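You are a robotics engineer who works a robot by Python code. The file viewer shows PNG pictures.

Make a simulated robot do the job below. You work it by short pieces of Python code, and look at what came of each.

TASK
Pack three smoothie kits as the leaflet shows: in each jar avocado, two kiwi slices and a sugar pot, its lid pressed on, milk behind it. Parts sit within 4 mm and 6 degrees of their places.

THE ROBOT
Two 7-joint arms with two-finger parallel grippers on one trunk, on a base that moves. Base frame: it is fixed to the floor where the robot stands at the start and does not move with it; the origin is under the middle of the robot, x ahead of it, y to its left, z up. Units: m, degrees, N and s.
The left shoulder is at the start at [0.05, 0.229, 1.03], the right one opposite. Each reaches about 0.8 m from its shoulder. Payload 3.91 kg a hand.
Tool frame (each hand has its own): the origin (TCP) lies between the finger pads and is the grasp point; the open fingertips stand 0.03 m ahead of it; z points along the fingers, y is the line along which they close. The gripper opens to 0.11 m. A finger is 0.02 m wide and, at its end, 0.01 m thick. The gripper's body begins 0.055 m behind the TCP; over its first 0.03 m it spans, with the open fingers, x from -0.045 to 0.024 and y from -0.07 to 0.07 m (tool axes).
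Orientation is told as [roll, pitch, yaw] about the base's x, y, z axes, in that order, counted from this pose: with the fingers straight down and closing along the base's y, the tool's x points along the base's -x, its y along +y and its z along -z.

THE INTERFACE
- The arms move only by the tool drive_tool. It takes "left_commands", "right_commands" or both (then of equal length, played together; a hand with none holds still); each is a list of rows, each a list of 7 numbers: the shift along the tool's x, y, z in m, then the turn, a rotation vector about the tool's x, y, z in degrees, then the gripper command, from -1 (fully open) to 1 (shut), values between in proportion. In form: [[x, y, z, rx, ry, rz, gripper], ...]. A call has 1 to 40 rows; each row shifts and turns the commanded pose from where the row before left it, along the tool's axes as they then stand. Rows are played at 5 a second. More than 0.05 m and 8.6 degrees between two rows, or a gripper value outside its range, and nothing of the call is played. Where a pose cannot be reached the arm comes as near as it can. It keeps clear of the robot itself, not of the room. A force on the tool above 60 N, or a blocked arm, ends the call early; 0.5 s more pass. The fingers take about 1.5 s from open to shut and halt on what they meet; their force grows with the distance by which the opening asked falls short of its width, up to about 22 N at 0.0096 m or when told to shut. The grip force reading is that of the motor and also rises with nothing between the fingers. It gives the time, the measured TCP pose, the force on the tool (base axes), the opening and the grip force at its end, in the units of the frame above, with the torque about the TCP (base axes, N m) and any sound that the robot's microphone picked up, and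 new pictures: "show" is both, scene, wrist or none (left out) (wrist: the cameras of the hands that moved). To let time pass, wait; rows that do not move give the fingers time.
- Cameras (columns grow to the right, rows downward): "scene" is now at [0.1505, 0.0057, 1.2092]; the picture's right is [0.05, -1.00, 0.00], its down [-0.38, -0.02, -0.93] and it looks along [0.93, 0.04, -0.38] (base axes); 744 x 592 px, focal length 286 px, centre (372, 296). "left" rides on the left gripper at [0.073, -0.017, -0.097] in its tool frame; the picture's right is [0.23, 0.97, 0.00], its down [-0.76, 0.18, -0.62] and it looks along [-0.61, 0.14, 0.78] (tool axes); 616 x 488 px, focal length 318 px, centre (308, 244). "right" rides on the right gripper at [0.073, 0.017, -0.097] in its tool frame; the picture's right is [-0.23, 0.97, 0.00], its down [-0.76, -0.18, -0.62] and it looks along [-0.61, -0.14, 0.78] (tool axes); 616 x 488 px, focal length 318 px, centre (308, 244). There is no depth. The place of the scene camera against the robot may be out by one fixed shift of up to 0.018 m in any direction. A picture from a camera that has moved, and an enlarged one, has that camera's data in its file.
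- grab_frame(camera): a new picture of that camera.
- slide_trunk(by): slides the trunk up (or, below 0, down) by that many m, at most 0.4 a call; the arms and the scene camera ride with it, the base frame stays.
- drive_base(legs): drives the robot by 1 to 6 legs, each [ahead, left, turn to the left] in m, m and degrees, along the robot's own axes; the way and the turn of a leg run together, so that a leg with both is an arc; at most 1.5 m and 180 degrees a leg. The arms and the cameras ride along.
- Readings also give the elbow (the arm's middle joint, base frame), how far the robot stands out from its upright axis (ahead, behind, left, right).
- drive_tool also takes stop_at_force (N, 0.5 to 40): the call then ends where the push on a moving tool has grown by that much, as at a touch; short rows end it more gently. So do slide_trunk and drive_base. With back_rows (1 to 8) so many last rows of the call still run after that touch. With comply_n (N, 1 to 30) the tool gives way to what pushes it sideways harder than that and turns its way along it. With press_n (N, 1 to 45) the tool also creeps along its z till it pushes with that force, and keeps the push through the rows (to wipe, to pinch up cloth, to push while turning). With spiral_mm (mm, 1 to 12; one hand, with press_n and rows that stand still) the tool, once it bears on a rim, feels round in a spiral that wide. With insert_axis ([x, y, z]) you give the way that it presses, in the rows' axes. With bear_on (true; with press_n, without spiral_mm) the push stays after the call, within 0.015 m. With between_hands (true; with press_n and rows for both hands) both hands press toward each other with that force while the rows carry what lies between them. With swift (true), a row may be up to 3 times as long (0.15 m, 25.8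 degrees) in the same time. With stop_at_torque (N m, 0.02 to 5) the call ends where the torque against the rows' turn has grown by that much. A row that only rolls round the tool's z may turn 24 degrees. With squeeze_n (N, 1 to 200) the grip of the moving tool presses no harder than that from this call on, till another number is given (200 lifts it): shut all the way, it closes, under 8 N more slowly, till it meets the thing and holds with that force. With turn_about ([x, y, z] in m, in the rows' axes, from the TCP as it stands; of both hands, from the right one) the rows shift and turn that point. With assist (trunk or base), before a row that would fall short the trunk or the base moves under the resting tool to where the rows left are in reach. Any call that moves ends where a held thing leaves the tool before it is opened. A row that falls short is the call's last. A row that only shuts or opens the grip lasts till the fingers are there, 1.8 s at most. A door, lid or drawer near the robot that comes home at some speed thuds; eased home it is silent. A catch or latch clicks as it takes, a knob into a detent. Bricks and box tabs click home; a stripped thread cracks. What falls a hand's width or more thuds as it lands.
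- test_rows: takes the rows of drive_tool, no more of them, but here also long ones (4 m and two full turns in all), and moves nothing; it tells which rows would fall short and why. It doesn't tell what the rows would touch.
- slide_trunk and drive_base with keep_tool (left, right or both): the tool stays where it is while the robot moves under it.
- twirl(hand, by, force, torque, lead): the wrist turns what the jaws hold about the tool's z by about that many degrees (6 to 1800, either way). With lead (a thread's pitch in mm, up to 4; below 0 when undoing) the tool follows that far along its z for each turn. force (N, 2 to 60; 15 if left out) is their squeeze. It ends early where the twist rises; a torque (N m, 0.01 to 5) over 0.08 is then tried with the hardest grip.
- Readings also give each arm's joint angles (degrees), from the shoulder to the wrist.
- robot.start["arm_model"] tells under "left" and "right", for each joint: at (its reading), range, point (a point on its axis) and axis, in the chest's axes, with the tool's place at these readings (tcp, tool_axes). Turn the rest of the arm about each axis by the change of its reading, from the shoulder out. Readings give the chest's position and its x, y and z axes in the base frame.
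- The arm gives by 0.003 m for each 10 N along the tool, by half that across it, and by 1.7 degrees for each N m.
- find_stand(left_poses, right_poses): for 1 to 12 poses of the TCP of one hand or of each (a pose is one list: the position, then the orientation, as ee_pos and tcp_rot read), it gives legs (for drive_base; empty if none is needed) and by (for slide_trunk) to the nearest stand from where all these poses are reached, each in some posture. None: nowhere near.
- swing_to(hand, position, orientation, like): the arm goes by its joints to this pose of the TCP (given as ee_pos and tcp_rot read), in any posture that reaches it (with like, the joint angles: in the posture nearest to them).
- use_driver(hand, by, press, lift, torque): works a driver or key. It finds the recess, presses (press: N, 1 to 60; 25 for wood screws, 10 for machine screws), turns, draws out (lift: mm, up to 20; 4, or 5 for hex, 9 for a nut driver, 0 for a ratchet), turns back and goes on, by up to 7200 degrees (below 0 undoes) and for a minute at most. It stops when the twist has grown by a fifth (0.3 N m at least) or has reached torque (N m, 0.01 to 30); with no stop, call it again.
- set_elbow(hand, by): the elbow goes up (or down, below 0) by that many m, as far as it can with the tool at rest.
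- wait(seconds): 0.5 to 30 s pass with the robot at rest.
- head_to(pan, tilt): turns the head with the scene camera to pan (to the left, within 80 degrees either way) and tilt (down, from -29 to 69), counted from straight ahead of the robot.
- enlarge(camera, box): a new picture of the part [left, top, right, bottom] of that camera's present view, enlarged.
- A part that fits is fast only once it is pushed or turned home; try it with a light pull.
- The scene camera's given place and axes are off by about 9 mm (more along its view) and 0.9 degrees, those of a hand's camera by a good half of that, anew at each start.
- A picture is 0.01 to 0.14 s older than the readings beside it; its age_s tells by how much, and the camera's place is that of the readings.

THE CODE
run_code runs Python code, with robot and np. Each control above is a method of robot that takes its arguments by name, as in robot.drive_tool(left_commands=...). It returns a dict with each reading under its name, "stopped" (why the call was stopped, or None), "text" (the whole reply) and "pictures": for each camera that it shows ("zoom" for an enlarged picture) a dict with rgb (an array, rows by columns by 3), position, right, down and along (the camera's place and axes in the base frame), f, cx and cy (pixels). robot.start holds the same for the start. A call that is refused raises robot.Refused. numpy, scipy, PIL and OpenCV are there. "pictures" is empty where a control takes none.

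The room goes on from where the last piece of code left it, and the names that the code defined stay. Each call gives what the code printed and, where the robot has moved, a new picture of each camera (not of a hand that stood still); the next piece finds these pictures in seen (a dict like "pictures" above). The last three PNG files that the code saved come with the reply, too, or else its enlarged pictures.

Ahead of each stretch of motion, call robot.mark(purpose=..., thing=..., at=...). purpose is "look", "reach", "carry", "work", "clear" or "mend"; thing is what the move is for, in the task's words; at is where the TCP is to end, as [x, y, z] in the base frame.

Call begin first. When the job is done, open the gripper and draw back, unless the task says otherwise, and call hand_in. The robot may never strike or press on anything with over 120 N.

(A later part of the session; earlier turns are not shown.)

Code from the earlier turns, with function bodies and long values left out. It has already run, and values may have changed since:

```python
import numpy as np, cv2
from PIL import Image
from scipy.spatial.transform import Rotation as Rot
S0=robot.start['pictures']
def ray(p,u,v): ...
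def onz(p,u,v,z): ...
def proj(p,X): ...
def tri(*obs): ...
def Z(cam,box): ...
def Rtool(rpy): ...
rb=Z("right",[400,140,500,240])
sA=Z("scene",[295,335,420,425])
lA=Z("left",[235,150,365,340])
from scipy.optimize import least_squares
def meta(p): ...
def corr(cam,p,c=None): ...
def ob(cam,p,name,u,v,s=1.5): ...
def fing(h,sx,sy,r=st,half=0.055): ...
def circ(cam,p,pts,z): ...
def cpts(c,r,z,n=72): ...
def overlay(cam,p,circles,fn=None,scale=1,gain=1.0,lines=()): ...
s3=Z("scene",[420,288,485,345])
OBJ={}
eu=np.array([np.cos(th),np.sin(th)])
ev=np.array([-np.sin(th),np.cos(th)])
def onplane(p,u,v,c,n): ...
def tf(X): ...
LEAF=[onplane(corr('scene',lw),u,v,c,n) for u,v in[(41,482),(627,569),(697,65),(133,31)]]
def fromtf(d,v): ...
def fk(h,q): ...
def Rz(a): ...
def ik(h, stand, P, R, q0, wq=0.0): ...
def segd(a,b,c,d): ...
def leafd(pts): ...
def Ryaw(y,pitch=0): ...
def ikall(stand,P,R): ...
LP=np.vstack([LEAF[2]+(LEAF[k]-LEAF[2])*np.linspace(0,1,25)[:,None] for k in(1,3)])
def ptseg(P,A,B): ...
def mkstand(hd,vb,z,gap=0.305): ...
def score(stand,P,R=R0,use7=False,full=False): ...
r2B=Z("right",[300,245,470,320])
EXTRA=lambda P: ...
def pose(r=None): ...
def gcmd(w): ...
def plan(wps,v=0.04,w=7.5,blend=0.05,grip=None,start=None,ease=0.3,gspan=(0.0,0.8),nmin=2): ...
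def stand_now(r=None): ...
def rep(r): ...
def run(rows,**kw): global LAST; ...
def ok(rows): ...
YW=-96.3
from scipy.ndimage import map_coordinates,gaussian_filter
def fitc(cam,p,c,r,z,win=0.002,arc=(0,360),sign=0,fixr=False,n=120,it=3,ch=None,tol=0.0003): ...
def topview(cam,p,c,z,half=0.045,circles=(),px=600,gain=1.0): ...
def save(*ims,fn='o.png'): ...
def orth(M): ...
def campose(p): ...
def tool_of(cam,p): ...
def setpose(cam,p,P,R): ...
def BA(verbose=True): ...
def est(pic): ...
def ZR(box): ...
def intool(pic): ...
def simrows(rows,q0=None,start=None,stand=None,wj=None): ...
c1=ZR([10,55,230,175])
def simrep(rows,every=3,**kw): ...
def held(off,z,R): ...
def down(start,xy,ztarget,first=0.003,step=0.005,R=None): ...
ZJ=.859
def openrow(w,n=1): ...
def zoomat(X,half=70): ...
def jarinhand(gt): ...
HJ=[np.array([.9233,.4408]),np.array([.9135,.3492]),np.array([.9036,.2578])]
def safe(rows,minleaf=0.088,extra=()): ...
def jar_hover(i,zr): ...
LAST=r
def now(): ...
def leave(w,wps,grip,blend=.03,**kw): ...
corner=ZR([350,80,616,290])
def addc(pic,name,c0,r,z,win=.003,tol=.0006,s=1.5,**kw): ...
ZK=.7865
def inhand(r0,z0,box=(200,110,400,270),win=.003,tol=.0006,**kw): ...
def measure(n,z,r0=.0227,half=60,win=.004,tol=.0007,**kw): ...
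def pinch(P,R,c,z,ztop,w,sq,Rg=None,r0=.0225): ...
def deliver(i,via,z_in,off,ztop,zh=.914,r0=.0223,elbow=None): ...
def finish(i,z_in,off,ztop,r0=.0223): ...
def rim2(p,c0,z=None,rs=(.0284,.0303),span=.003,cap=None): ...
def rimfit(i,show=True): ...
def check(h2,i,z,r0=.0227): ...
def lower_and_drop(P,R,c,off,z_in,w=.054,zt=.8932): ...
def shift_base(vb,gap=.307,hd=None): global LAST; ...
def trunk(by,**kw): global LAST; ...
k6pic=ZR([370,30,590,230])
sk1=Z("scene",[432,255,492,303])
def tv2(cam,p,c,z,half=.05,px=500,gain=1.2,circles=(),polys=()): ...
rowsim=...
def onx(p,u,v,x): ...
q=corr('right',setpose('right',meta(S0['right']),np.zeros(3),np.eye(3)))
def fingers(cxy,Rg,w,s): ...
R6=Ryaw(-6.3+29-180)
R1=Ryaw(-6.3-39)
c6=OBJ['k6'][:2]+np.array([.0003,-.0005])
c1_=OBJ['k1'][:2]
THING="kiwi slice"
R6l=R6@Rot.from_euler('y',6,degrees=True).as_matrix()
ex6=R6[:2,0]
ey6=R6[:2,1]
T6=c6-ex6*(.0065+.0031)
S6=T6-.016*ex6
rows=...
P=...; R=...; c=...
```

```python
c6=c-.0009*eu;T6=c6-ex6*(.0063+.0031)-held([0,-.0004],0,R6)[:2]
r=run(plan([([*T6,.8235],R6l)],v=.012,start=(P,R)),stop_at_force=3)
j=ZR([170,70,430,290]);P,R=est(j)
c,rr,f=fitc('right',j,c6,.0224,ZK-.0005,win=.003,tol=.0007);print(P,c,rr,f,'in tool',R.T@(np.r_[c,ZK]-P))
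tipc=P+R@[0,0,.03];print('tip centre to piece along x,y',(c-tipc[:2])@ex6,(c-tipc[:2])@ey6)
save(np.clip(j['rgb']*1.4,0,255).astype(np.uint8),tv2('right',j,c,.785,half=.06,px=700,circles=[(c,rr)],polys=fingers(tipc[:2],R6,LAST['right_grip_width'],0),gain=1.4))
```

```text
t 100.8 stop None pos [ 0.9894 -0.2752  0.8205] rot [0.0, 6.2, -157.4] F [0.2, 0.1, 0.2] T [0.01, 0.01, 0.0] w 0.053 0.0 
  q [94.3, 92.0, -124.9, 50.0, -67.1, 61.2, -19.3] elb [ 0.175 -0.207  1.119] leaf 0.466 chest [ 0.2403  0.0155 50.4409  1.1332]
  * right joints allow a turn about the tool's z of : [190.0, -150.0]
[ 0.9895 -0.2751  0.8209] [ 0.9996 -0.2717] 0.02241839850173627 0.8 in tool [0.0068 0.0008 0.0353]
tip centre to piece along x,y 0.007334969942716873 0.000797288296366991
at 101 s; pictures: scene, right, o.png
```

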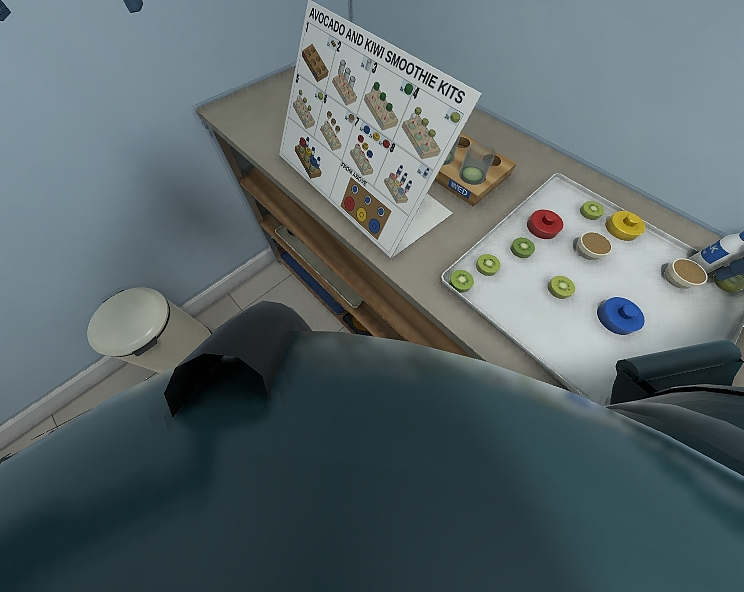

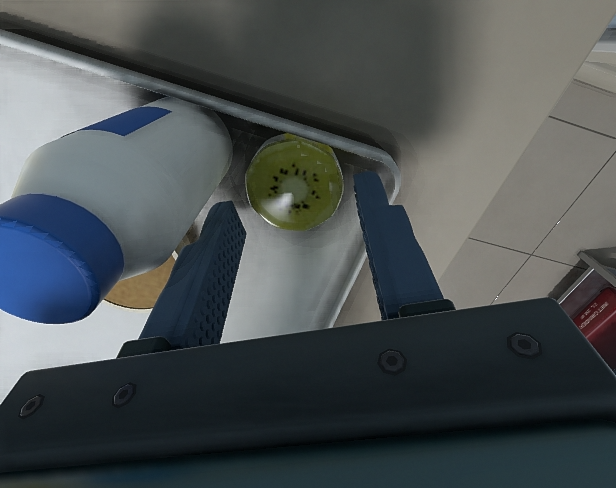

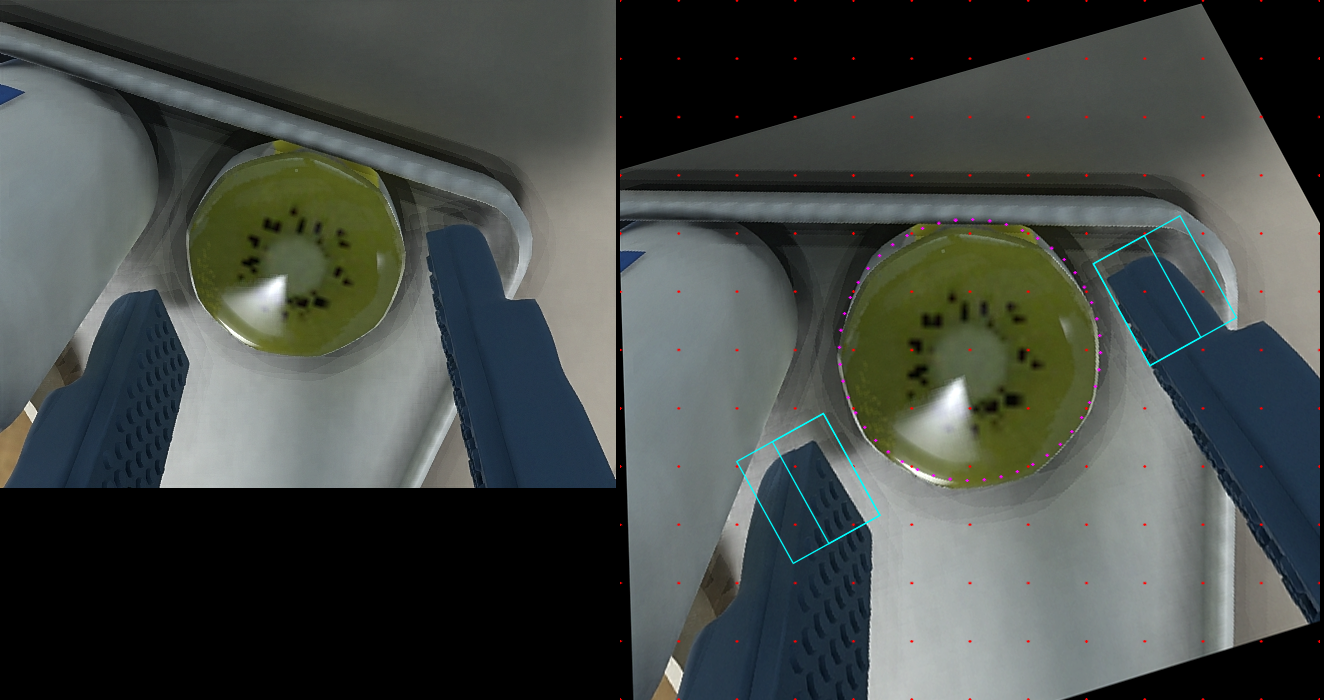

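```python
r=run(down((P,R),P[:2],.8098,first=.003,step=.004),stop_at_force=3)
def levelpic(pic,Rlevel_in_tool=None):
    """picture in hand-fixed axes that were level when the piece was gripped"""
    return setpose('right',pic,np.zeros(3),RL)
if r['stopped'] is None:
    r=run([[0,0,0,0,0,0,1.0]],squeeze_n=5)
    j=ZR([190,100,400,280]);P,R=est(j)
    c,rr,f=fitc('right',j,c-.0015*eu,.0222,ZK,win=.003,tol=.0008,ch=[0,1,-1],sign=-1);print(P,c,rr,f)
    kin=R.T@(np.r_[c,ZK]-P);print('in tool',kin)
    save(overlay('right',j,[(c,rr,ZK)],gain=1.4,scale=1.3))
```

```text
t 101.8 stop None pos [ 0.9895 -0.2754  0.8115] rot [0.0, 6.2, -157.4] F [-0.4, -0.6, -0.3] T [-0.02, 0.0, 0.0] w 0.053 0.1 
  q [92.2, 90.7, -126.9, 49.0, -63.2, 58.8, -20.7] elb [ 0.175 -0.199  1.121] leaf 0.465 chest [ 0.2402  0.0155 50.4409  1.1332]
  * right joints allow a turn about the tool's z of : [190.0, -150.0]
t 102.8 stop None pos [ 0.9896 -0.2753  0.8115] rot [0.0, 6.2, -157.4] F [0.1, 0.0, -0.4] T [0.0, -0.02, -0.03] w 0.0441 3.1 
  q [92.2, 90.7, -126.9, 49.0, -63.3, 58.8, -20.6] elb [ 0.175 -0.199  1.121] leaf 0.465 chest [ 0.2402  0.0155 50.4409  1.1332]
  * left_mean force : [-0.03, -0.03, -0.23]
  * right_mean force : [0.11, -0.03, 0.2]
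  * right joints allow a turn about the tool's z of : [190.0, -150.0]
[ 0.9896 -0.2754  0.8114] [ 0.9986 -0.2718] 0.02176133438333718 0.88
in tool [0.0069 0.0002 0.0258]
at 103 s; pictures: scene, right, o.png
```

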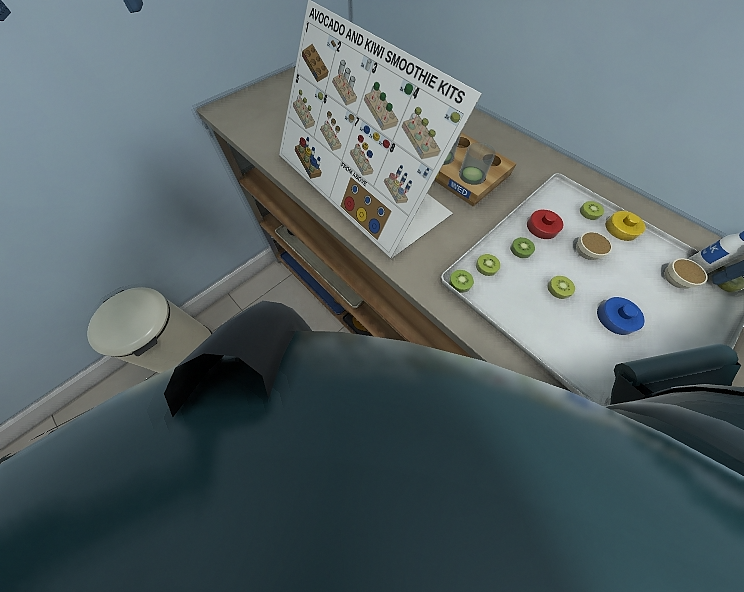

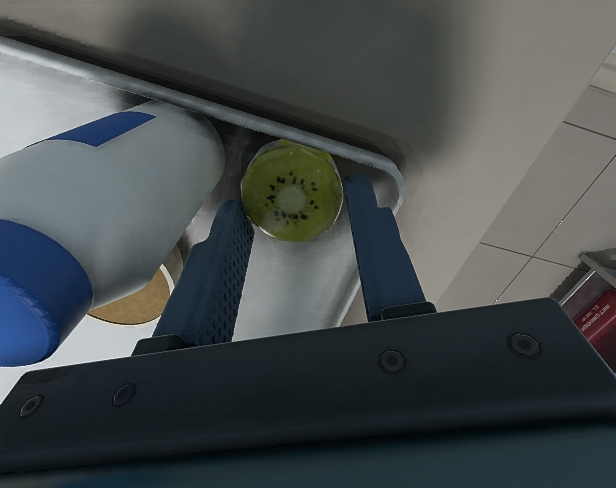

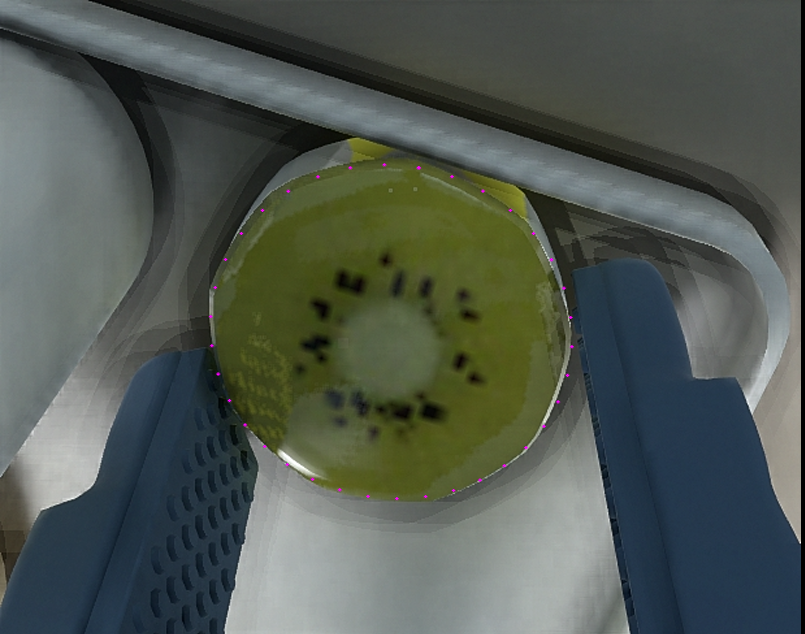

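```python
robot.mark(purpose="carry",thing=THING,at=[*HJ[2],.895])
r=run(plan([([*(P[:2]-.002*ex6),.822],None),([*(P[:2]-.018*ex6),.838],None)],v=.01,start=(P,R),blend=.008))
def piece(kin,r0=.022,box=(190,100,400,280)):
    j=ZR(box);P,R=est(j);X=P+R@kin
    c,rr,f=fitc('right',j,X,r0,X[2],win=.003,tol=.0008,ch=[0,1,-1],sign=-1);k2=R.T@(np.r_[c,X[2]]-P);print('piece in tool',k2,'moved mm',((k2-kin)*1000).round(1),round(rr,4),f)
    return P,R,k2,overlay('right',j,[(c,rr,X[2])],gain=1.3)
P,R,k2,im=piece(kin);save(im)
```

```text
t 104.6 stop None pos [ 0.9722 -0.2823  0.8371] rot [0.1, 6.2, -157.4] F [-0.2, 0.7, -0.1] T [0.01, 0.0, 0.02] w 0.039 3.7 
  q [95.2, 98.6, -117.5, 58.1, -76.8, 64.8, -15.1] elb [ 0.154 -0.235  1.122] leaf 0.467 chest [ 0.2402  0.0155 50.4409  1.1332]
  * right joints allow a turn about the tool's z of : [180.0, -150.0]
piece in tool [ 0.007  -0.0027  0.0258] moved mm [ 0.1 -2.8  0. ] 0.0221 0.86
at 105 s; pictures: scene, right, o.png
```

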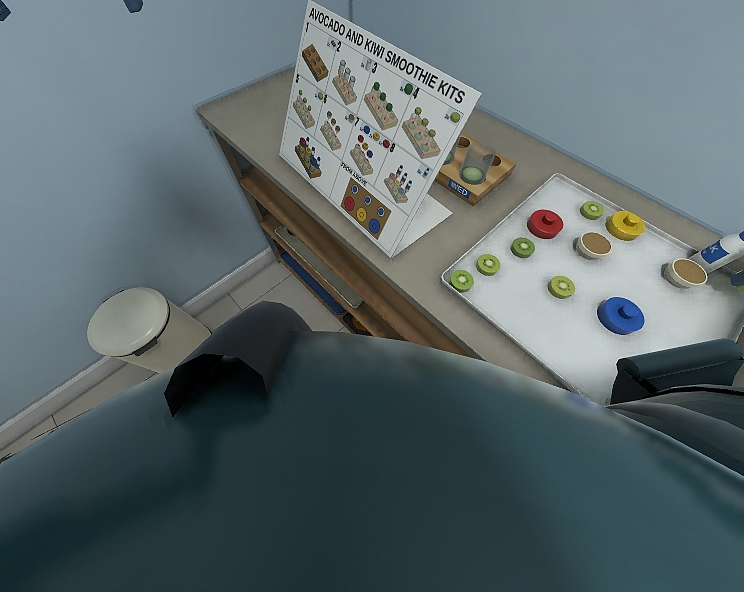

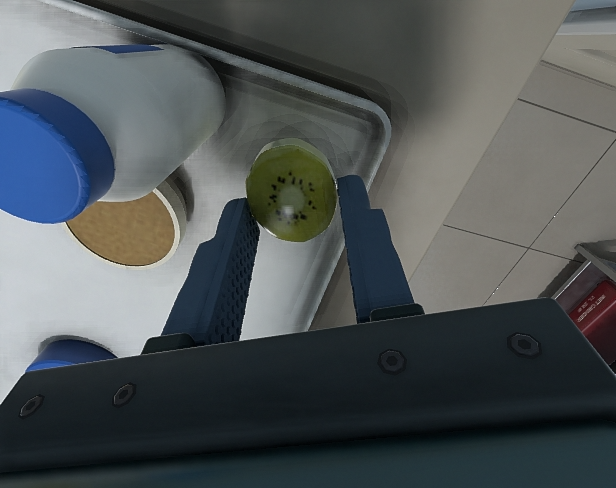

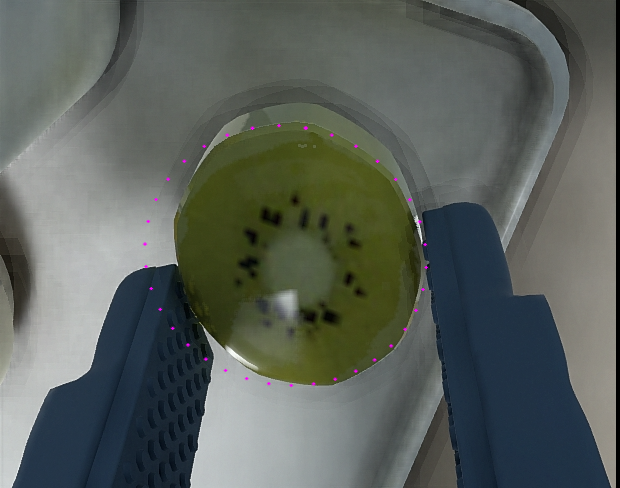

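```python
def fite(p,c,z,ex,a=.0224,b=.021,win=.0035,ch=(0,1,-1),sign=-1):
    """ellipse with its axes along ex and across it, on plane z"""
    q=corr('right',p);im=gaussian_filter(p['rgb'].astype(float),(1,1,0))@np.array(ch,float);c=np.array(c[:2],float);ex=np.array(ex[:2])/np.linalg.norm(ex[:2]);ey=np.array([-ex[1],ex[0]])
    t=np.linspace(0,2*np.pi,120,endpoint=False);D=np.outer(np.cos(t),ex)+np.outer(np.sin(t),ey)
    for k in range(3):
        r0=1/np.sqrt((np.cos(t)/a)**2+(np.sin(t)/b)**2);s=np.linspace(-win,win,61);X=c+D[:,None]*(r0[:,None]+s)[...,None]
        uv=proj(q,np.concatenate([X,np.full(X.shape[:2]+(1,),z)],2));V=map_coordinates(im,[uv[...,1]-.5,uv[...,0]-.5],order=1,mode='nearest')
        i=(sign*np.gradient(gaussian_filter(V,(.7,1.2)),axis=1)).argmax(1);Q=X[np.arange(120),i]
        f=lambda x:(np.sqrt((((Q-x[:2])@ex)/x[2])**2+(((Q-x[:2])@ey)/x[3])**2)-1)*.022
        x=least_squares(f,[*c,a,b],loss='cauchy',f_scale=.0004,x_scale=.001).x;c,a,b=x[:2],x[2],x[3];win=max(.0015,win*.6)
    return c,a,b,round((np.abs(f(x))<.0008).mean(),2),np.c_[c+np.outer(np.cos(t),ex)*a+np.outer(np.sin(t),ey)*b,np.full(120,z)]
def piece(kin,box=(190,100,400,280)):
    j=ZR(box);P,R=est(j);X=P+R@kin
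    c,a,b,f,L=fite(j,X,X[2],R[:,0],b=max(.019,LAST['right_grip_width']/2));k2=R.T@(np.r_[c,X[2]]-P);print('piece in tool',k2,'moved mm',((k2-kin)*1000).round(1),round(a,4),round(b,4),f)
    return P,R,k2,overlay('right',j,[],gain=1.3,lines=[L])
P,R,kin,im=piece(kin)
tg=HJ[2]-(R6l@kin)[:2]
rows=plan([([P[0]-.045,P[1]-.003,.90],R6l),([.895,.10,.922],None),([*tg,.922],None),([*tg,.911],None)],blend=.04,start=(P,R))
if safe(rows,extra=[[0,0,.02,0,0,0,0]]):
    r=run(rows,squeeze_n=2.5)
    P,R,c,h=rimfit(2,show=False);P,R,k2,im2=piece(kin);save(im,im2,overlay('right',h,[(c,.0303,ZJ),(c,.0284,ZJ)],gain=1.3))
```

```text
piece in tool [ 0.0067 -0.0004  0.0258] moved mm [-0.2 -0.5 -0. ] 0.0223 0.0192 0.94
sim: rows 19 min leaf 0.119 margins [ 74.  37.  32.  49.  70.  35. 123.] err 0.0 end [ 89.  41. -99.  59. -90.  77.  47.]
t 108.6 stop None pos [0.8942 0.2537 0.909 ] rot [-0.2, 5.9, -157.0] F [0.5, -0.2, 0.1] T [-0.03, -0.02, -0.01] w 0.039 3.4 
  q [89.0, 41.8, -95.5, 60.6, -91.7, 80.1, 46.6] elb [0.206 0.059 1.125] leaf 0.125 chest [ 0.2392  0.0149 50.4373  1.1327]
  * right joints allow a turn about the tool's z of : [120.0, -210.0]
[0.8944 0.2538 0.9092] rim [0.9038 0.2601] 0.44
piece in tool [0.0083 0.0004 0.0259] moved mm [1.6 0.7 0.2] 0.0238 0.0195 0.77
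at 109 s; pictures: scene, right, o.png
```

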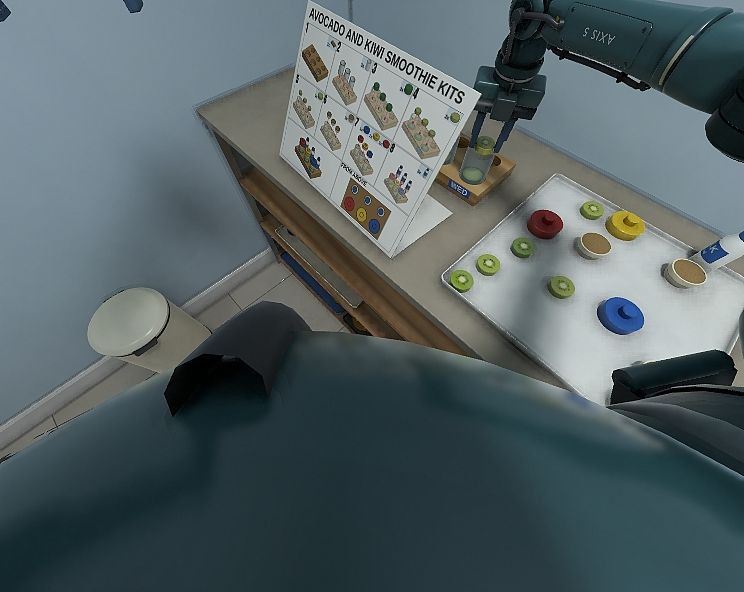

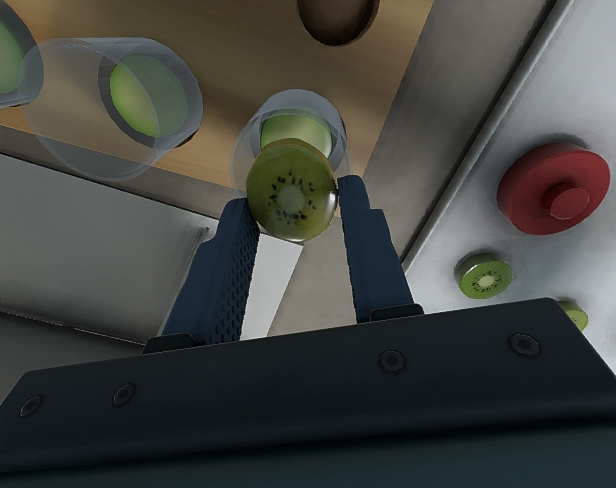

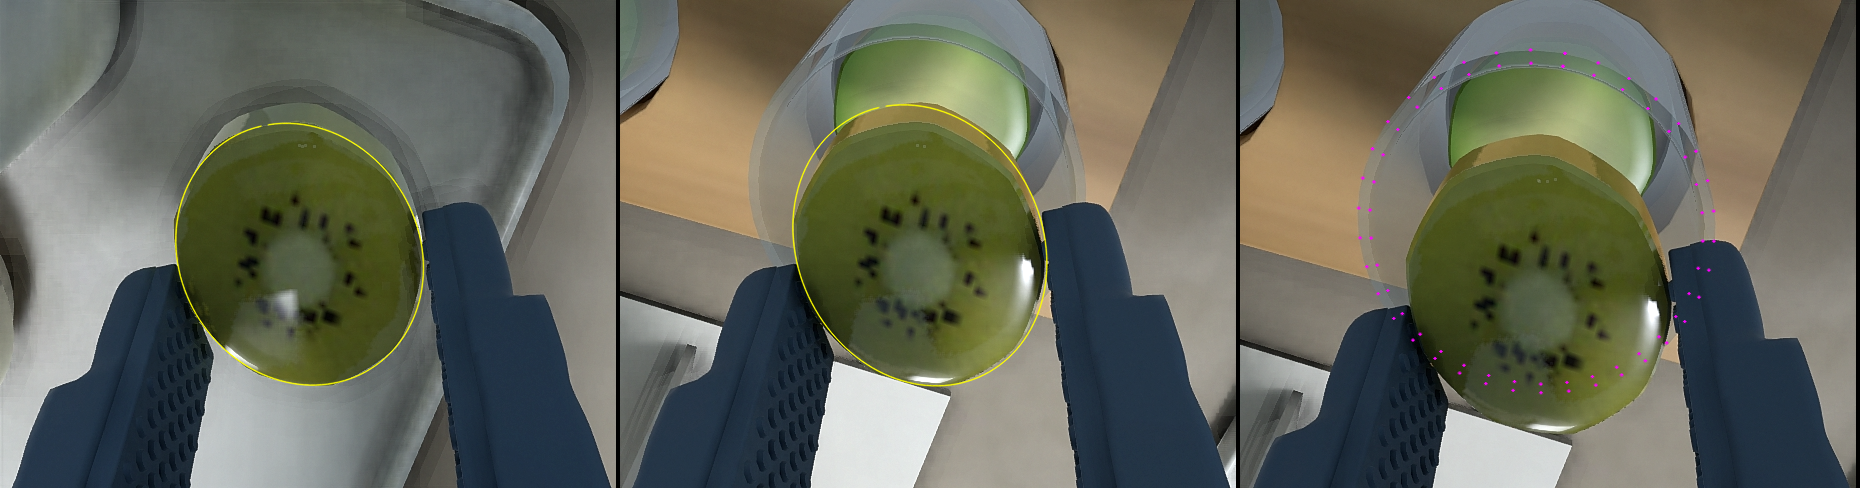

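```python
def lower(P,R,c,kin,zt):
    xy=c-(R@kin)[:2]
    r=run(down((P,R),xy,zt,first=.003),stop_at_force=3)
    h=ZR([200,90,400,280]);P,R=est(h);c2=rim2(h,c,span=.0012);X=P+R@kin
    print('rim',c2,'off mm',((X[:2]-c2[0])*1000).round(1),'z',P[2])
    return (X[:2]-c2[0]),P[2],overlay('right',h,[(c2[0],.0303,ZJ),(c2[0],.0284,ZJ)],gain=1.3)
e,z,im=lower(P,R,c,kin,.8945)
sz=Z("scene",[455,125,515,195]);save(im,sz['rgb'])
```

```text
t 109.7 stop None pos [0.8953 0.2551 0.8962] rot [-0.2, 5.9, -157.0] F [0.2, -0.5, -0.3] T [-0.02, -0.01, 0.01] w 0.039 3.0 
  q [87.7, 41.1, -95.7, 59.4, -92.0, 78.7, 46.3] elb [0.209 0.057 1.12 ] leaf 0.121 chest [ 0.2392  0.0149 50.4409  1.1327]
  * right joints allow a turn about the tool's z of : [120.0, -210.0]
rim (array([0.9032, 0.2589]), 0.0303, np.float64(0.47)) off mm [0.5 0.2] z 0.8963002499005959
at 110 s; pictures: scene, right, o.png
```

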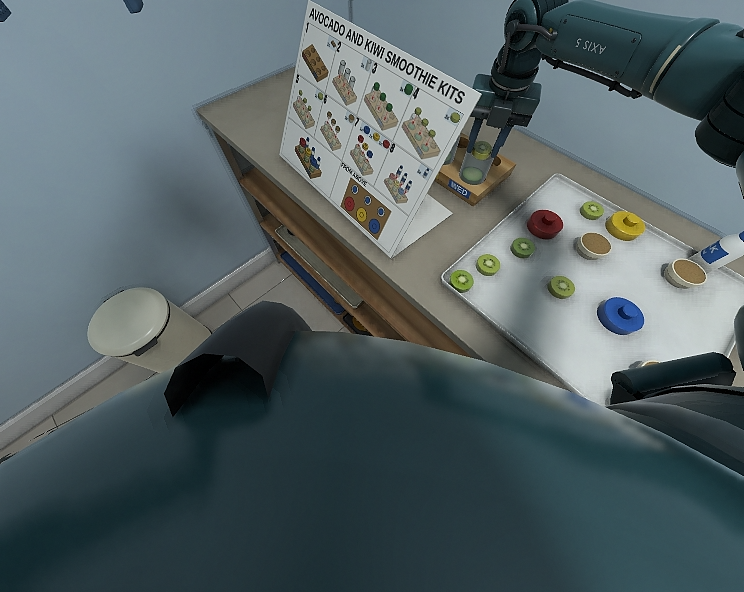

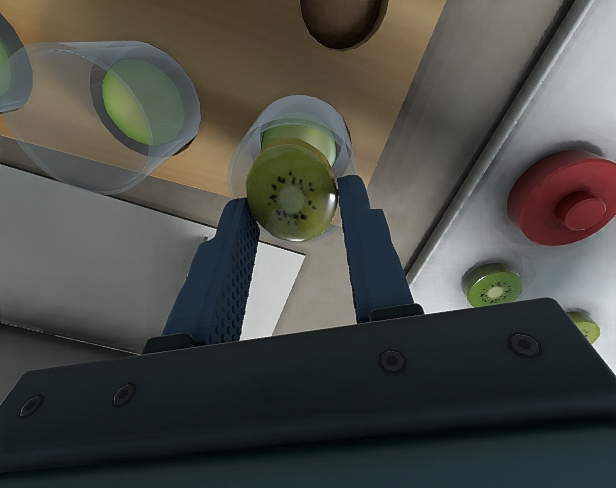

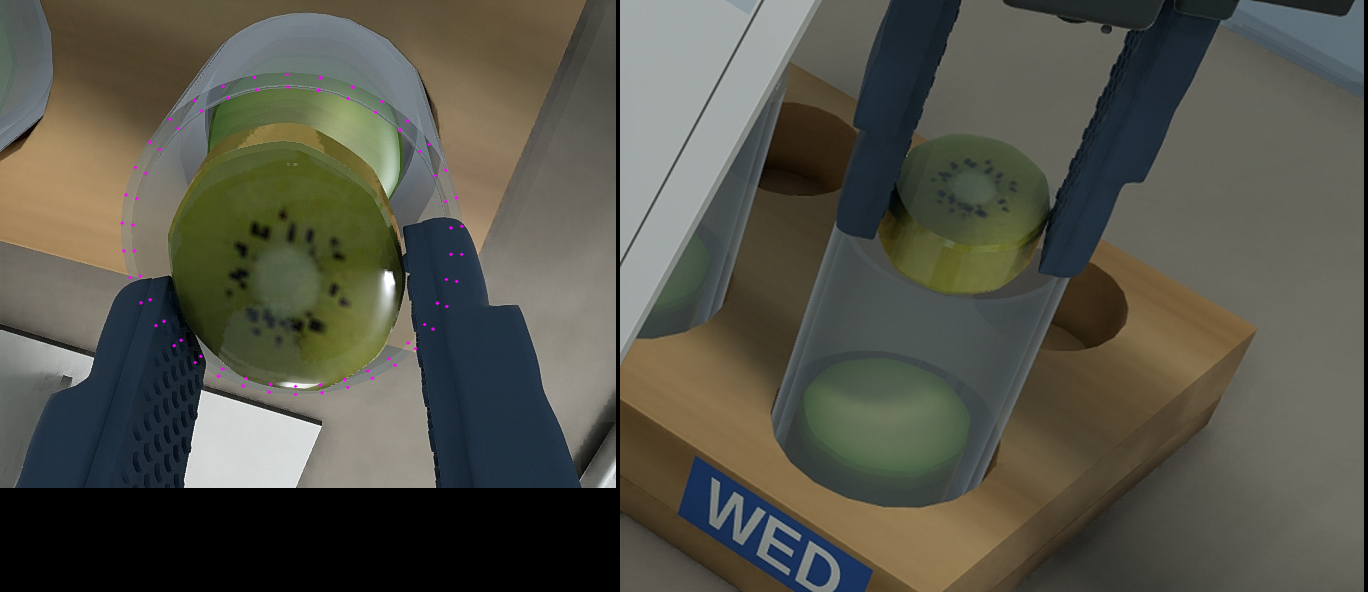

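```python
r=run(openrow(.053)*2);h2=ZR([220,80,390,240]);sz=Z("scene",[455,125,515,195])
save(np.clip(h2['rgb']*1.3,0,255).astype(np.uint8),check(h2,2,.8175,r0=.0223),sz['rgb'])
```

```text
t 110.5 stop None pos [0.8953 0.2551 0.8961] rot [-0.2, 5.9, -157.0] F [-0.4, -0.5, -0.2] T [-0.01, 0.0, 0.0] w 0.0529 0.1 
  q [87.7, 41.1, -95.7, 59.4, -92.0, 78.7, 46.3] elb [0.209 0.057 1.12 ] leaf 0.121 chest [ 0.2392  0.0149 50.4409  1.1327]
  * left_mean force : [-0.13, -0.01, 0.02]
  * right_mean force : [-0.38, -0.19, -0.33]
  * right joints allow a turn about the tool's z of : [120.0, -210.0]
z 0.8155 piece-jar mm [-0.5 -0.2] piece-hole [-0.7  0.5] 0.0226 0.86
z 0.8175 piece-jar mm [ 0.2 -0.2] piece-hole [-0.   0.5] 0.0223 0.86
z 0.8195 piece-jar mm [ 0.8 -0.2] piece-hole [0.6 0.5] 0.0221 0.85
at 111 s; pictures: scene, right, o.png
```

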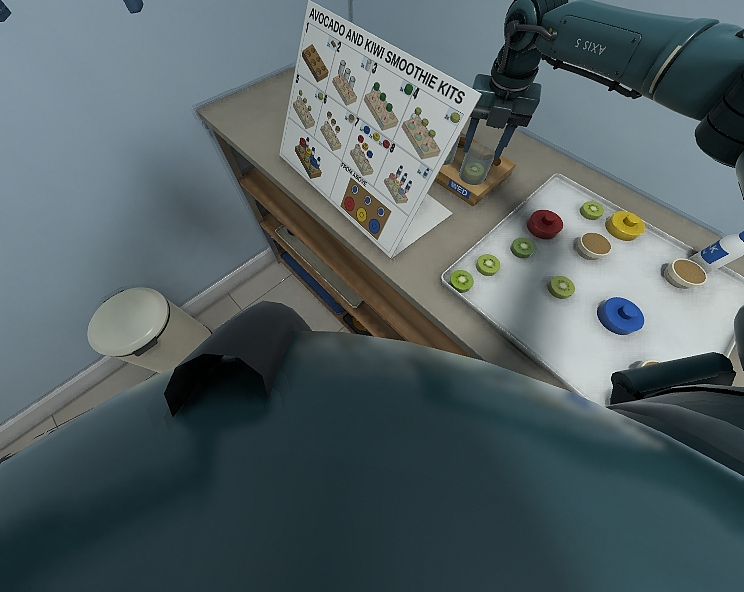

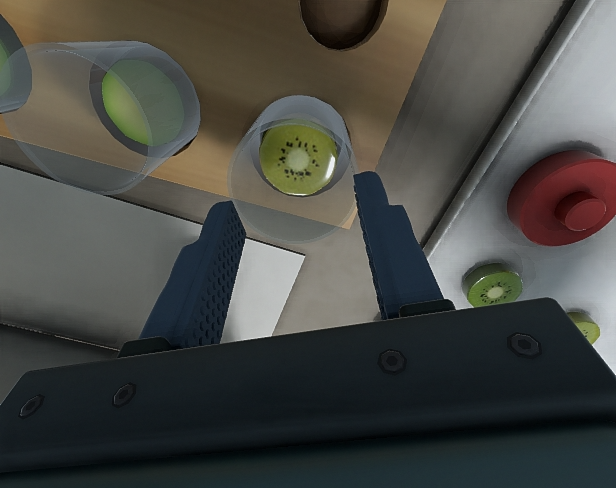

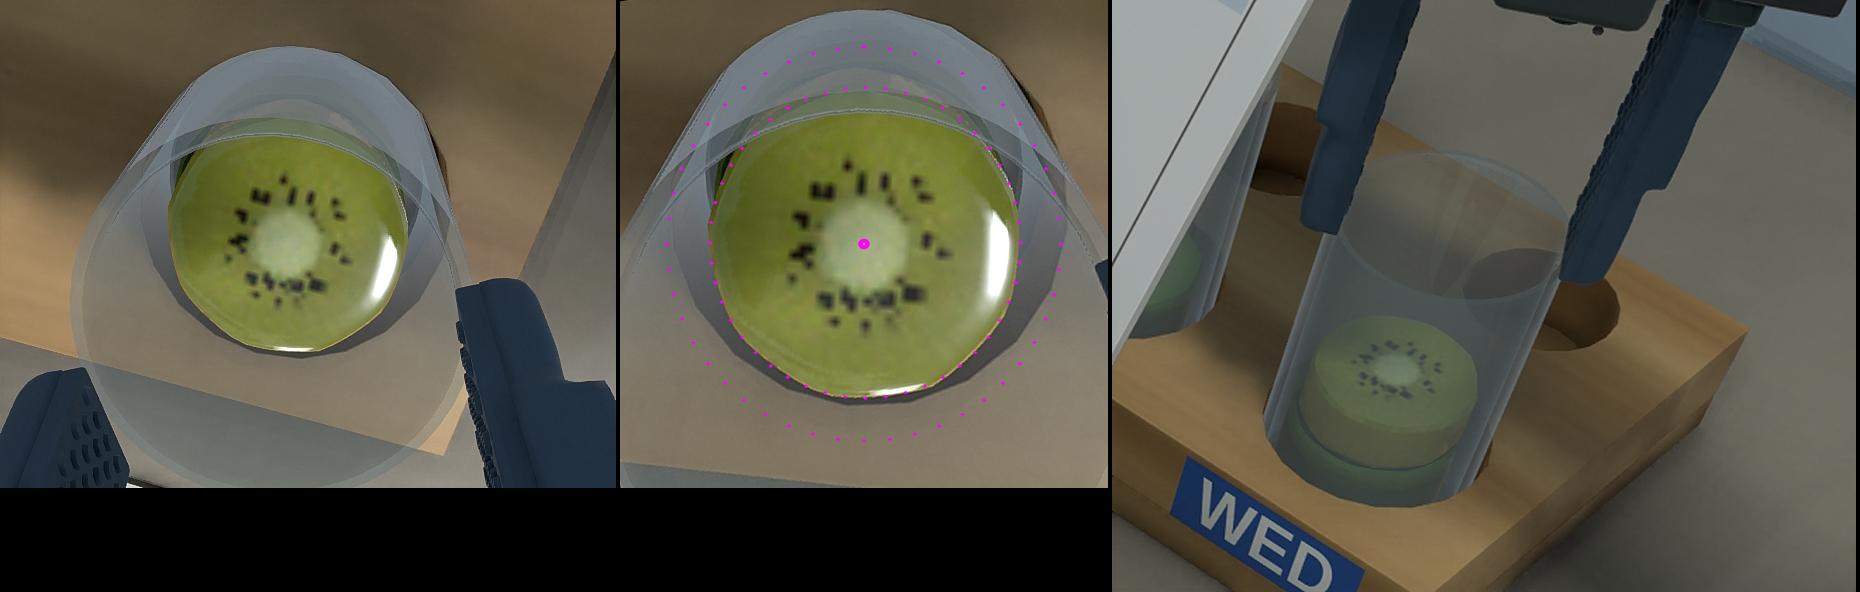

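```python
HP=np.array([[x,y,z] for x in(-.045,-.01,.026) for y in(-.085,-.04,0,.04,.085) for z in(-.055,-.085)]+[[x,y,z] for x in(-.045,.04) for y in(-.06,0,.06) for z in(-.11,-.135)]+[[x,y,z] for x in(.05,.105) for y in(-.012,.045) for z in(-.078,-.135)]+[[.07,0,-.19]]+[[.055*np.cos(a),.055*np.sin(a),z] for a in np.arange(0,6.28,.785) for z in(-.16,-.2)])
LS=np.array([LEAF[1]+(LEAF[2]-LEAF[1])*a+(LEAF[0]-LEAF[1])*b for a in np.linspace(0,1,30) for b in np.linspace(0,1,42)])
from scipy.spatial import cKDTree
LT=cKDTree(LS)
def handclear(rows,start=None):
    P,R=start or pose();d=9
    for row in rows:
        P=P+R@np.array(row[:3]);R=R@Rot.from_rotvec(np.radians(row[3:6])).as_matrix();d=min(d,LT.query(P+HP@R.T)[0].min())
    return d
def safe(rows,minleaf=0.088,extra=()):
    hc=handclear(rows+list(extra));print('hand to leaflet',round(hc,3))
    return simrep(rows+list(extra),every=0)>minleaf and hc>.02 and ok(rows)
ex1=R1[:2,0];ey1=R1[:2,1];T1=OBJ['k1'][:2]-ex1*.007
P,R=now()
rows=plan([([P[0],P[1]-.003,.92],None),([*fromtf(.26,.15),.915],Ryaw(-100)),([*(T1-.012*ev),.875],R1),([*T1,.826],None)],blend=.03,start=(P,R),grip=gcmd(.0487))
robot.mark(purpose="reach",thing=THING,at=[*T1,.81])
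if safe(rows,extra=[[0,0,.016,0,0,0,0]]):
    r=run(rows)
    j=ZR([170,70,430,290]);P,R=est(j)
    c,a,b,f,L=fite(j,OBJ['k1'],ZK,ex1,b=.0224);print(P,c,a,b,f,'in tool',R.T@(np.r_[c,ZK]-P))
    tipc=P+R@[0,0,.03]
    save(overlay('right',j,[],lines=[L],gain=1.2),tv2('right',j,c,.785,half=.05,px=800,polys=fingers(tipc[:2],R1,LAST['right_grip_width'],0),gain=1.2))
```

```text
hand to leaflet 0.04
sim: rows 20 min leaf 0.125 margins [ 79.  65.  42.  18.  57.  31. 126.] err 0.0001 end [  80.   63. -105.  121. -107.   72.  -23.]
t 115.1 stop None pos [0.6627 0.1248 0.8256] rot [0.2, 0.1, -45.5] F [-0.9, -0.6, -0.1] T [-0.02, -0.02, 0.0] w 0.0481 0.1 
  q [81.5, 64.1, -104.5, 122.9, -105.7, 73.5, -22.6] elb [ 0.218 -0.068  1.107] leaf 0.146 chest [ 0.24    0.0158 50.4409  1.1326]
  * right joints allow a turn about the tool's z of : [190.0, -150.0]
[0.6628 0.1248 0.8257] [0.658  0.1305] 0.022420402070096396 0.022071309020193067 0.97 in tool [0.0073 0.0004 0.0392]
at 115 s; pictures: scene, right, o.png
```

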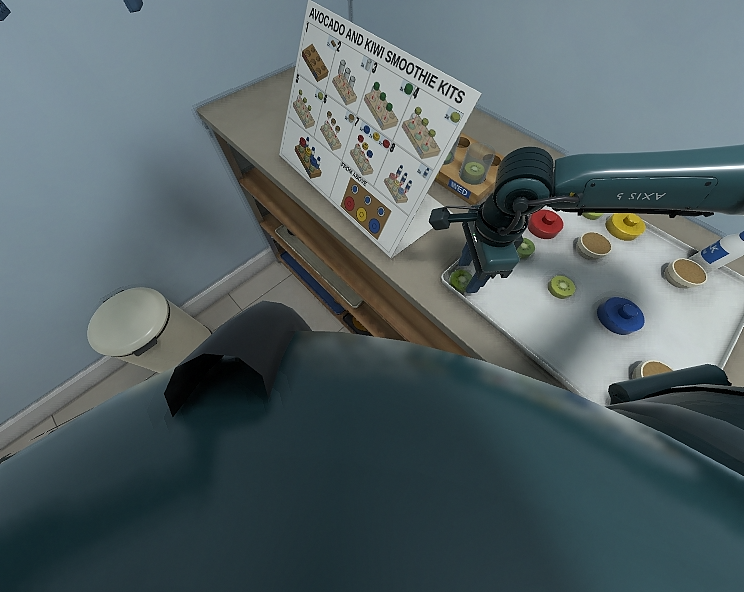

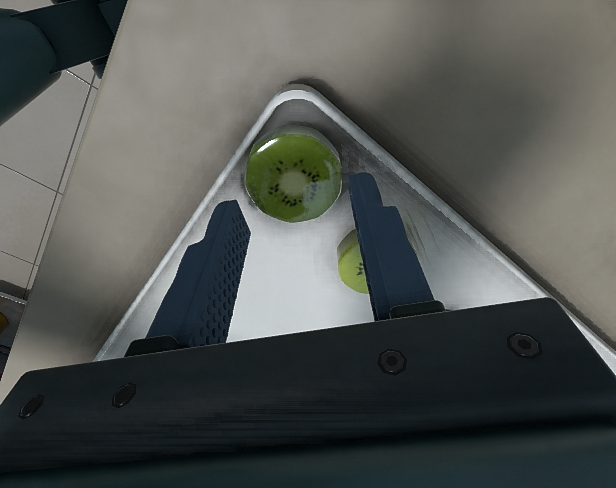

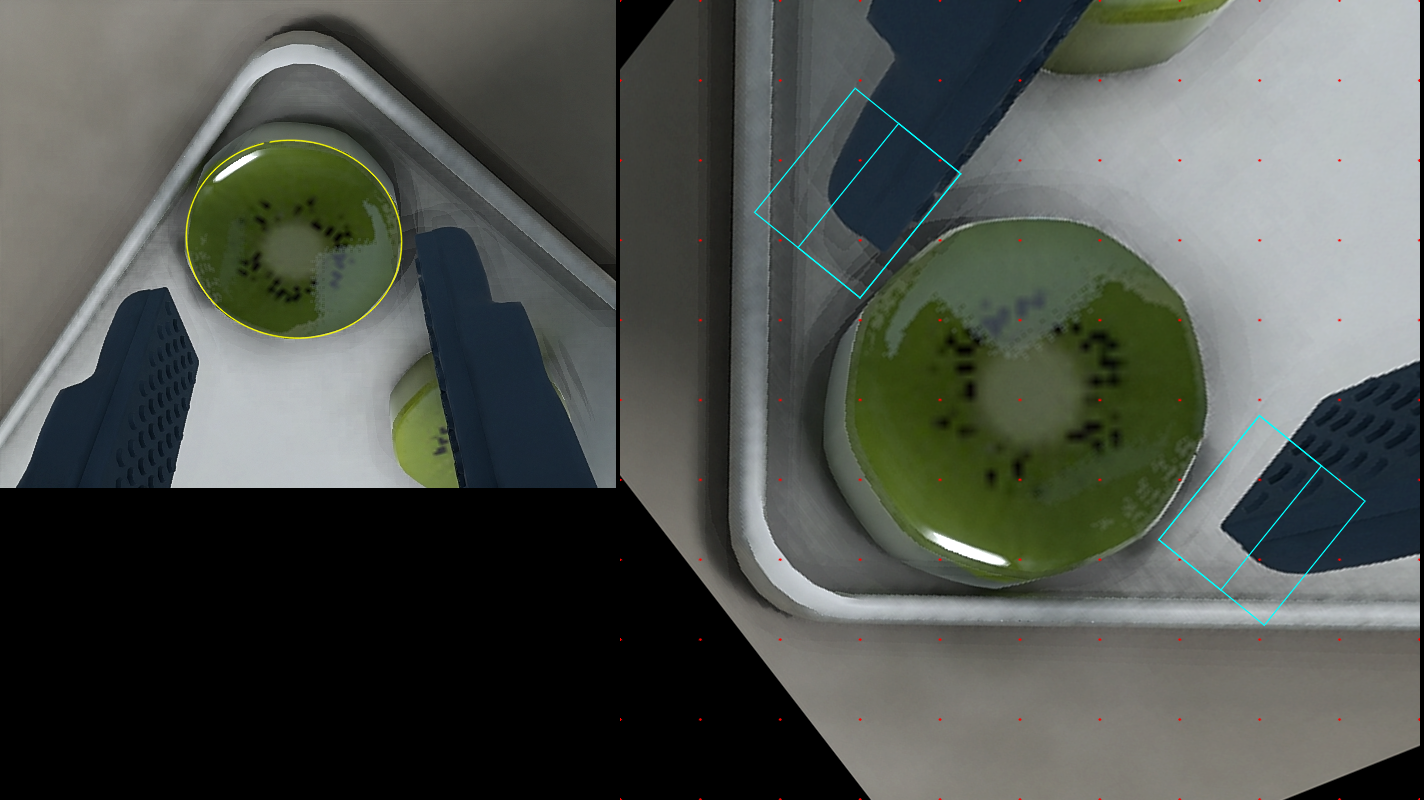

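```python
R1=Ryaw(-43.4);T1=c-R1[:2,0]*.007+R1[:2,1]*.0004
r=run(down((P,R),T1,.809,first=.002,step=.004,R=R1),stop_at_force=3)
if r['stopped'] is None:
    r=run([[0,0,0,0,0,0,1.0]],squeeze_n=2.5)
    P,R=now();kin=R.T@(np.r_[c,ZK]-P)
    P,R,kin,im=piece(kin);save(im)
```

```text
t 116.6 stop None pos [0.6634 0.1271 0.8104] rot [0.1, -0.2, -43.7] F [-0.4, 0.8, 0.2] T [0.0, 0.01, 0.0] w 0.0481 0.1 
  q [79.7, 62.7, -105.3, 121.1, -107.5, 72.0, -24.0] elb [ 0.22  -0.055  1.099] leaf 0.141 chest [ 0.24    0.0158 50.4409  1.1326]
  * right joints allow a turn about the tool's z of : [200.0, -150.0]
t 118.2 stop None pos [0.6635 0.1269 0.8105] rot [-0.2, -0.1, -43.3] F [-0.8, 0.7, -0.2] T [0.02, 0.01, 0.01] w 0.0417 1.9 
  q [79.6, 62.7, -105.1, 121.0, -107.2, 72.2, -24.6] elb [ 0.22  -0.055  1.099] leaf 0.14 chest [ 0.24    0.0158 50.4409  1.1326]
  * left_mean force : [0.08, -0.06, 0.19]
  * right_mean force : [-0.03, -0.02, 0.05]
  * right joints allow a turn about the tool's z of : [200.0, -150.0]
piece in tool [ 0.0068 -0.0001  0.0241] moved mm [ 0.6  0.9 -0. ] 0.0225 0.0202 0.98
at 118 s; pictures: scene, right, o.png
```

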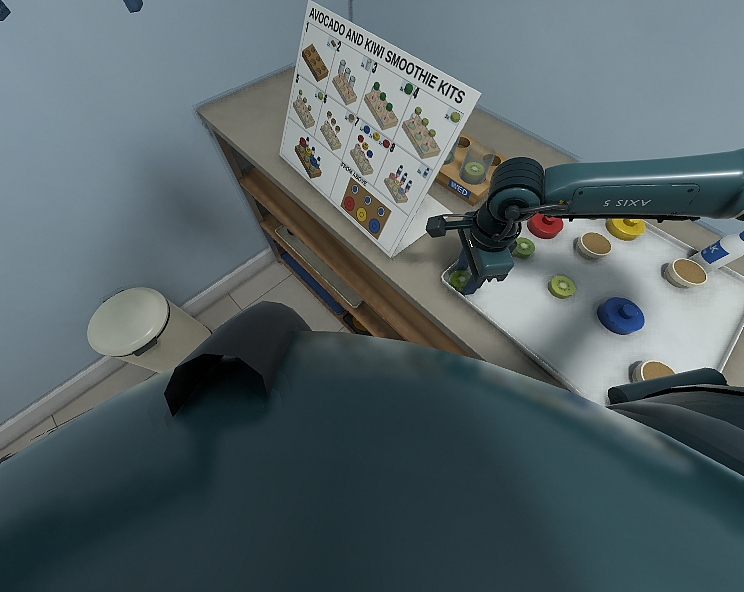

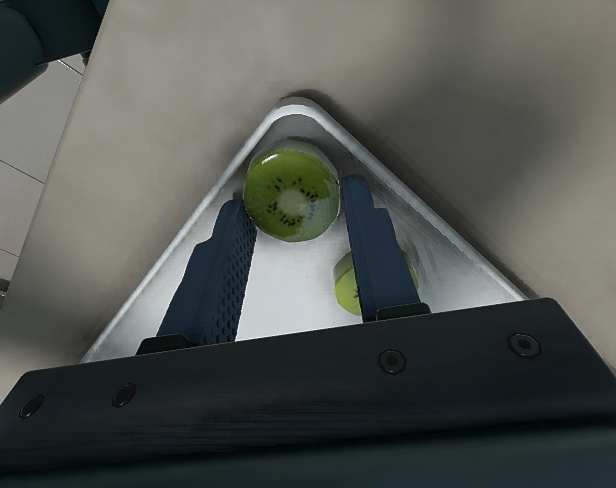

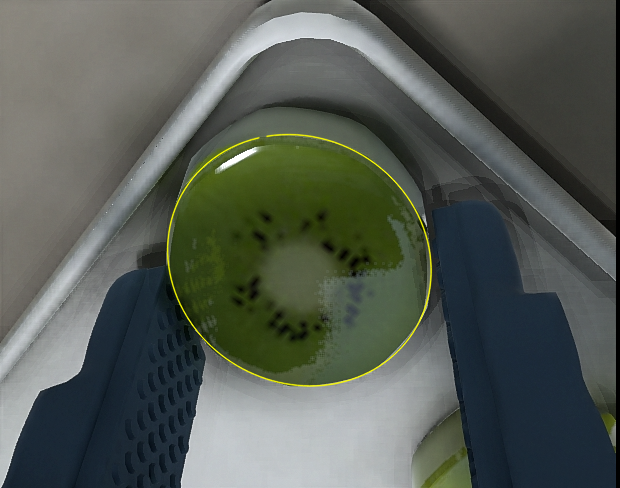

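```python
robot.mark(purpose="carry",thing=THING,at=[*HJ[1],.894])
tg=HJ[1]-(Ryaw(YW)@kin)[:2];dv=.252-tf(stand_now()[:2])[1]
pre=tg-ev*dv
rows=plan([([*(P[:2]+.001*eu),.83],None),([*fromtf(.2,.185),.865],Ryaw(-70)),([*pre,.875],Ryaw(YW))],blend=.015,start=(P,R),v=.035)
print(safe(rows));o=simrows(rows)[-1];pts=o[2]+np.r_[ev*dv,.045]
print('leaf at new stand',ptseg(LP,pts[3][None],pts[5][None]),tf(pts[3]),tf(pre))
o2=simrows([[0,0,.026,0,0,0,0]],q0=o[0],start=(np.r_[tg,.92],Ryaw(YW)),stand=mkstand(56.7,.252,1.178,.307))[-1];print(o2[0].round(0),ptseg(LP,o2[2][3][None],o2[2][5][None]))
```

```text
hand to leaflet 0.028
sim: rows 10 min leaf 0.138 margins [ 83.  75.  42.  22.  58.  36. 147.] err 0.0 end [ 87.  61. -98.  78. -89.  79. -17.]
True
leaf at new stand [0.138] [0.2215 0.1639 1.1654] [0.3252 0.2306]
[ 84.  60. -99.  76. -90.  76. -17.] [0.1256]
at 118 s; pictures: scene
```

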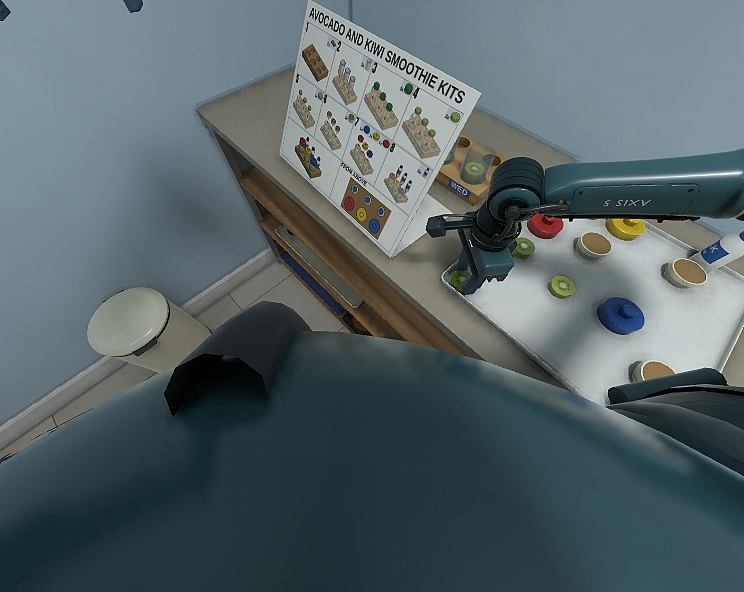

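```python
rows=plan([([*(P[:2]+.001*eu),.83],None),([*fromtf(.2,.17),.865],Ryaw(-70)),([*pre,.875],Ryaw(YW))],blend=.015,start=(P,R),v=.035)
if safe(rows):
    r=run(rows);P,R,k2,im=piece(kin)
    if r['stopped'] is None and np.linalg.norm(k2-kin)<.002 and r['right_grip_width']>.037:
        trunk(.045);shift_base(.252)
        P,R,c,h=rimfit(1,show=False);P,R,k2,im2=piece(kin);print('off mm',((P+R@kin)[:2]-c)*1000)
        save(im,im2,overlay('right',h,[(c,.0303,ZJ),(c,.0284,ZJ)],gain=1.3))
    else: save(im)
```

```text
hand to leaflet 0.039
sim: rows 11 min leaf 0.141 margins [ 83.  73.  42.  22.  58.  36. 147.] err 0.0 end [ 87.  61. -98.  78. -89.  79. -17.]
t 120.9 stop None pos [0.8905 0.1333 0.8738] rot [0.1, 0.1, -96.1] F [-0.4, 0.7, -1.0] T [0.0, 0.01, 0.01] w 0.042 1.0 
  q [84.9, 61.0, -95.9, 77.5, -90.3, 79.2, -16.9] elb [ 0.223 -0.043  1.118] leaf 0.175 chest [ 0.2395  0.0149 50.4409  1.1358]
  * right joints allow a turn about the tool's z of : [180.0, -150.0]
piece in tool [ 0.0068 -0.0005  0.024 ] moved mm [-0.  -0.4 -0. ] 0.0223 0.0202 0.88
t 122.0 stop None pos [0.8898 0.1344 0.9172] rot [0.0, -0.1, -96.5] F [0.4, 0.0, 0.2] T [-0.04, 0.03, 0.02] w 0.042 1.1 
  q [86.6, 60.8, -98.0, 77.5, -89.3, 79.0, -16.4] elb [ 0.221 -0.046  1.164] leaf 0.185 chest [ 0.2399  0.0157 50.4409  1.1776]
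t 124.0 stop None pos [0.9135 0.3502 0.917 ] rot [0.0, -0.1, -96.0] F [0.7, -0.3, 0.1] T [-0.02, -0.01, 0.03] w 0.042 1.0 
  q [86.7, 60.9, -98.0, 77.5, -89.3, 79.0, -16.4] elb [0.223 0.171 1.165] leaf 0.136 chest [ 0.2643  0.2256 50.9581  1.1772]
  stand [-0.3066  0.2532]
[0.9133 0.3501 0.9173] rim [0.9144 0.3501] 0.44
piece in tool [0.0082 0.0004 0.024 ] moved mm [ 1.4  0.5 -0. ] 0.0244 0.021 0.78
off mm [-0.4311  6.7979]
at 124 s; pictures: scene, right, left, o.png
```

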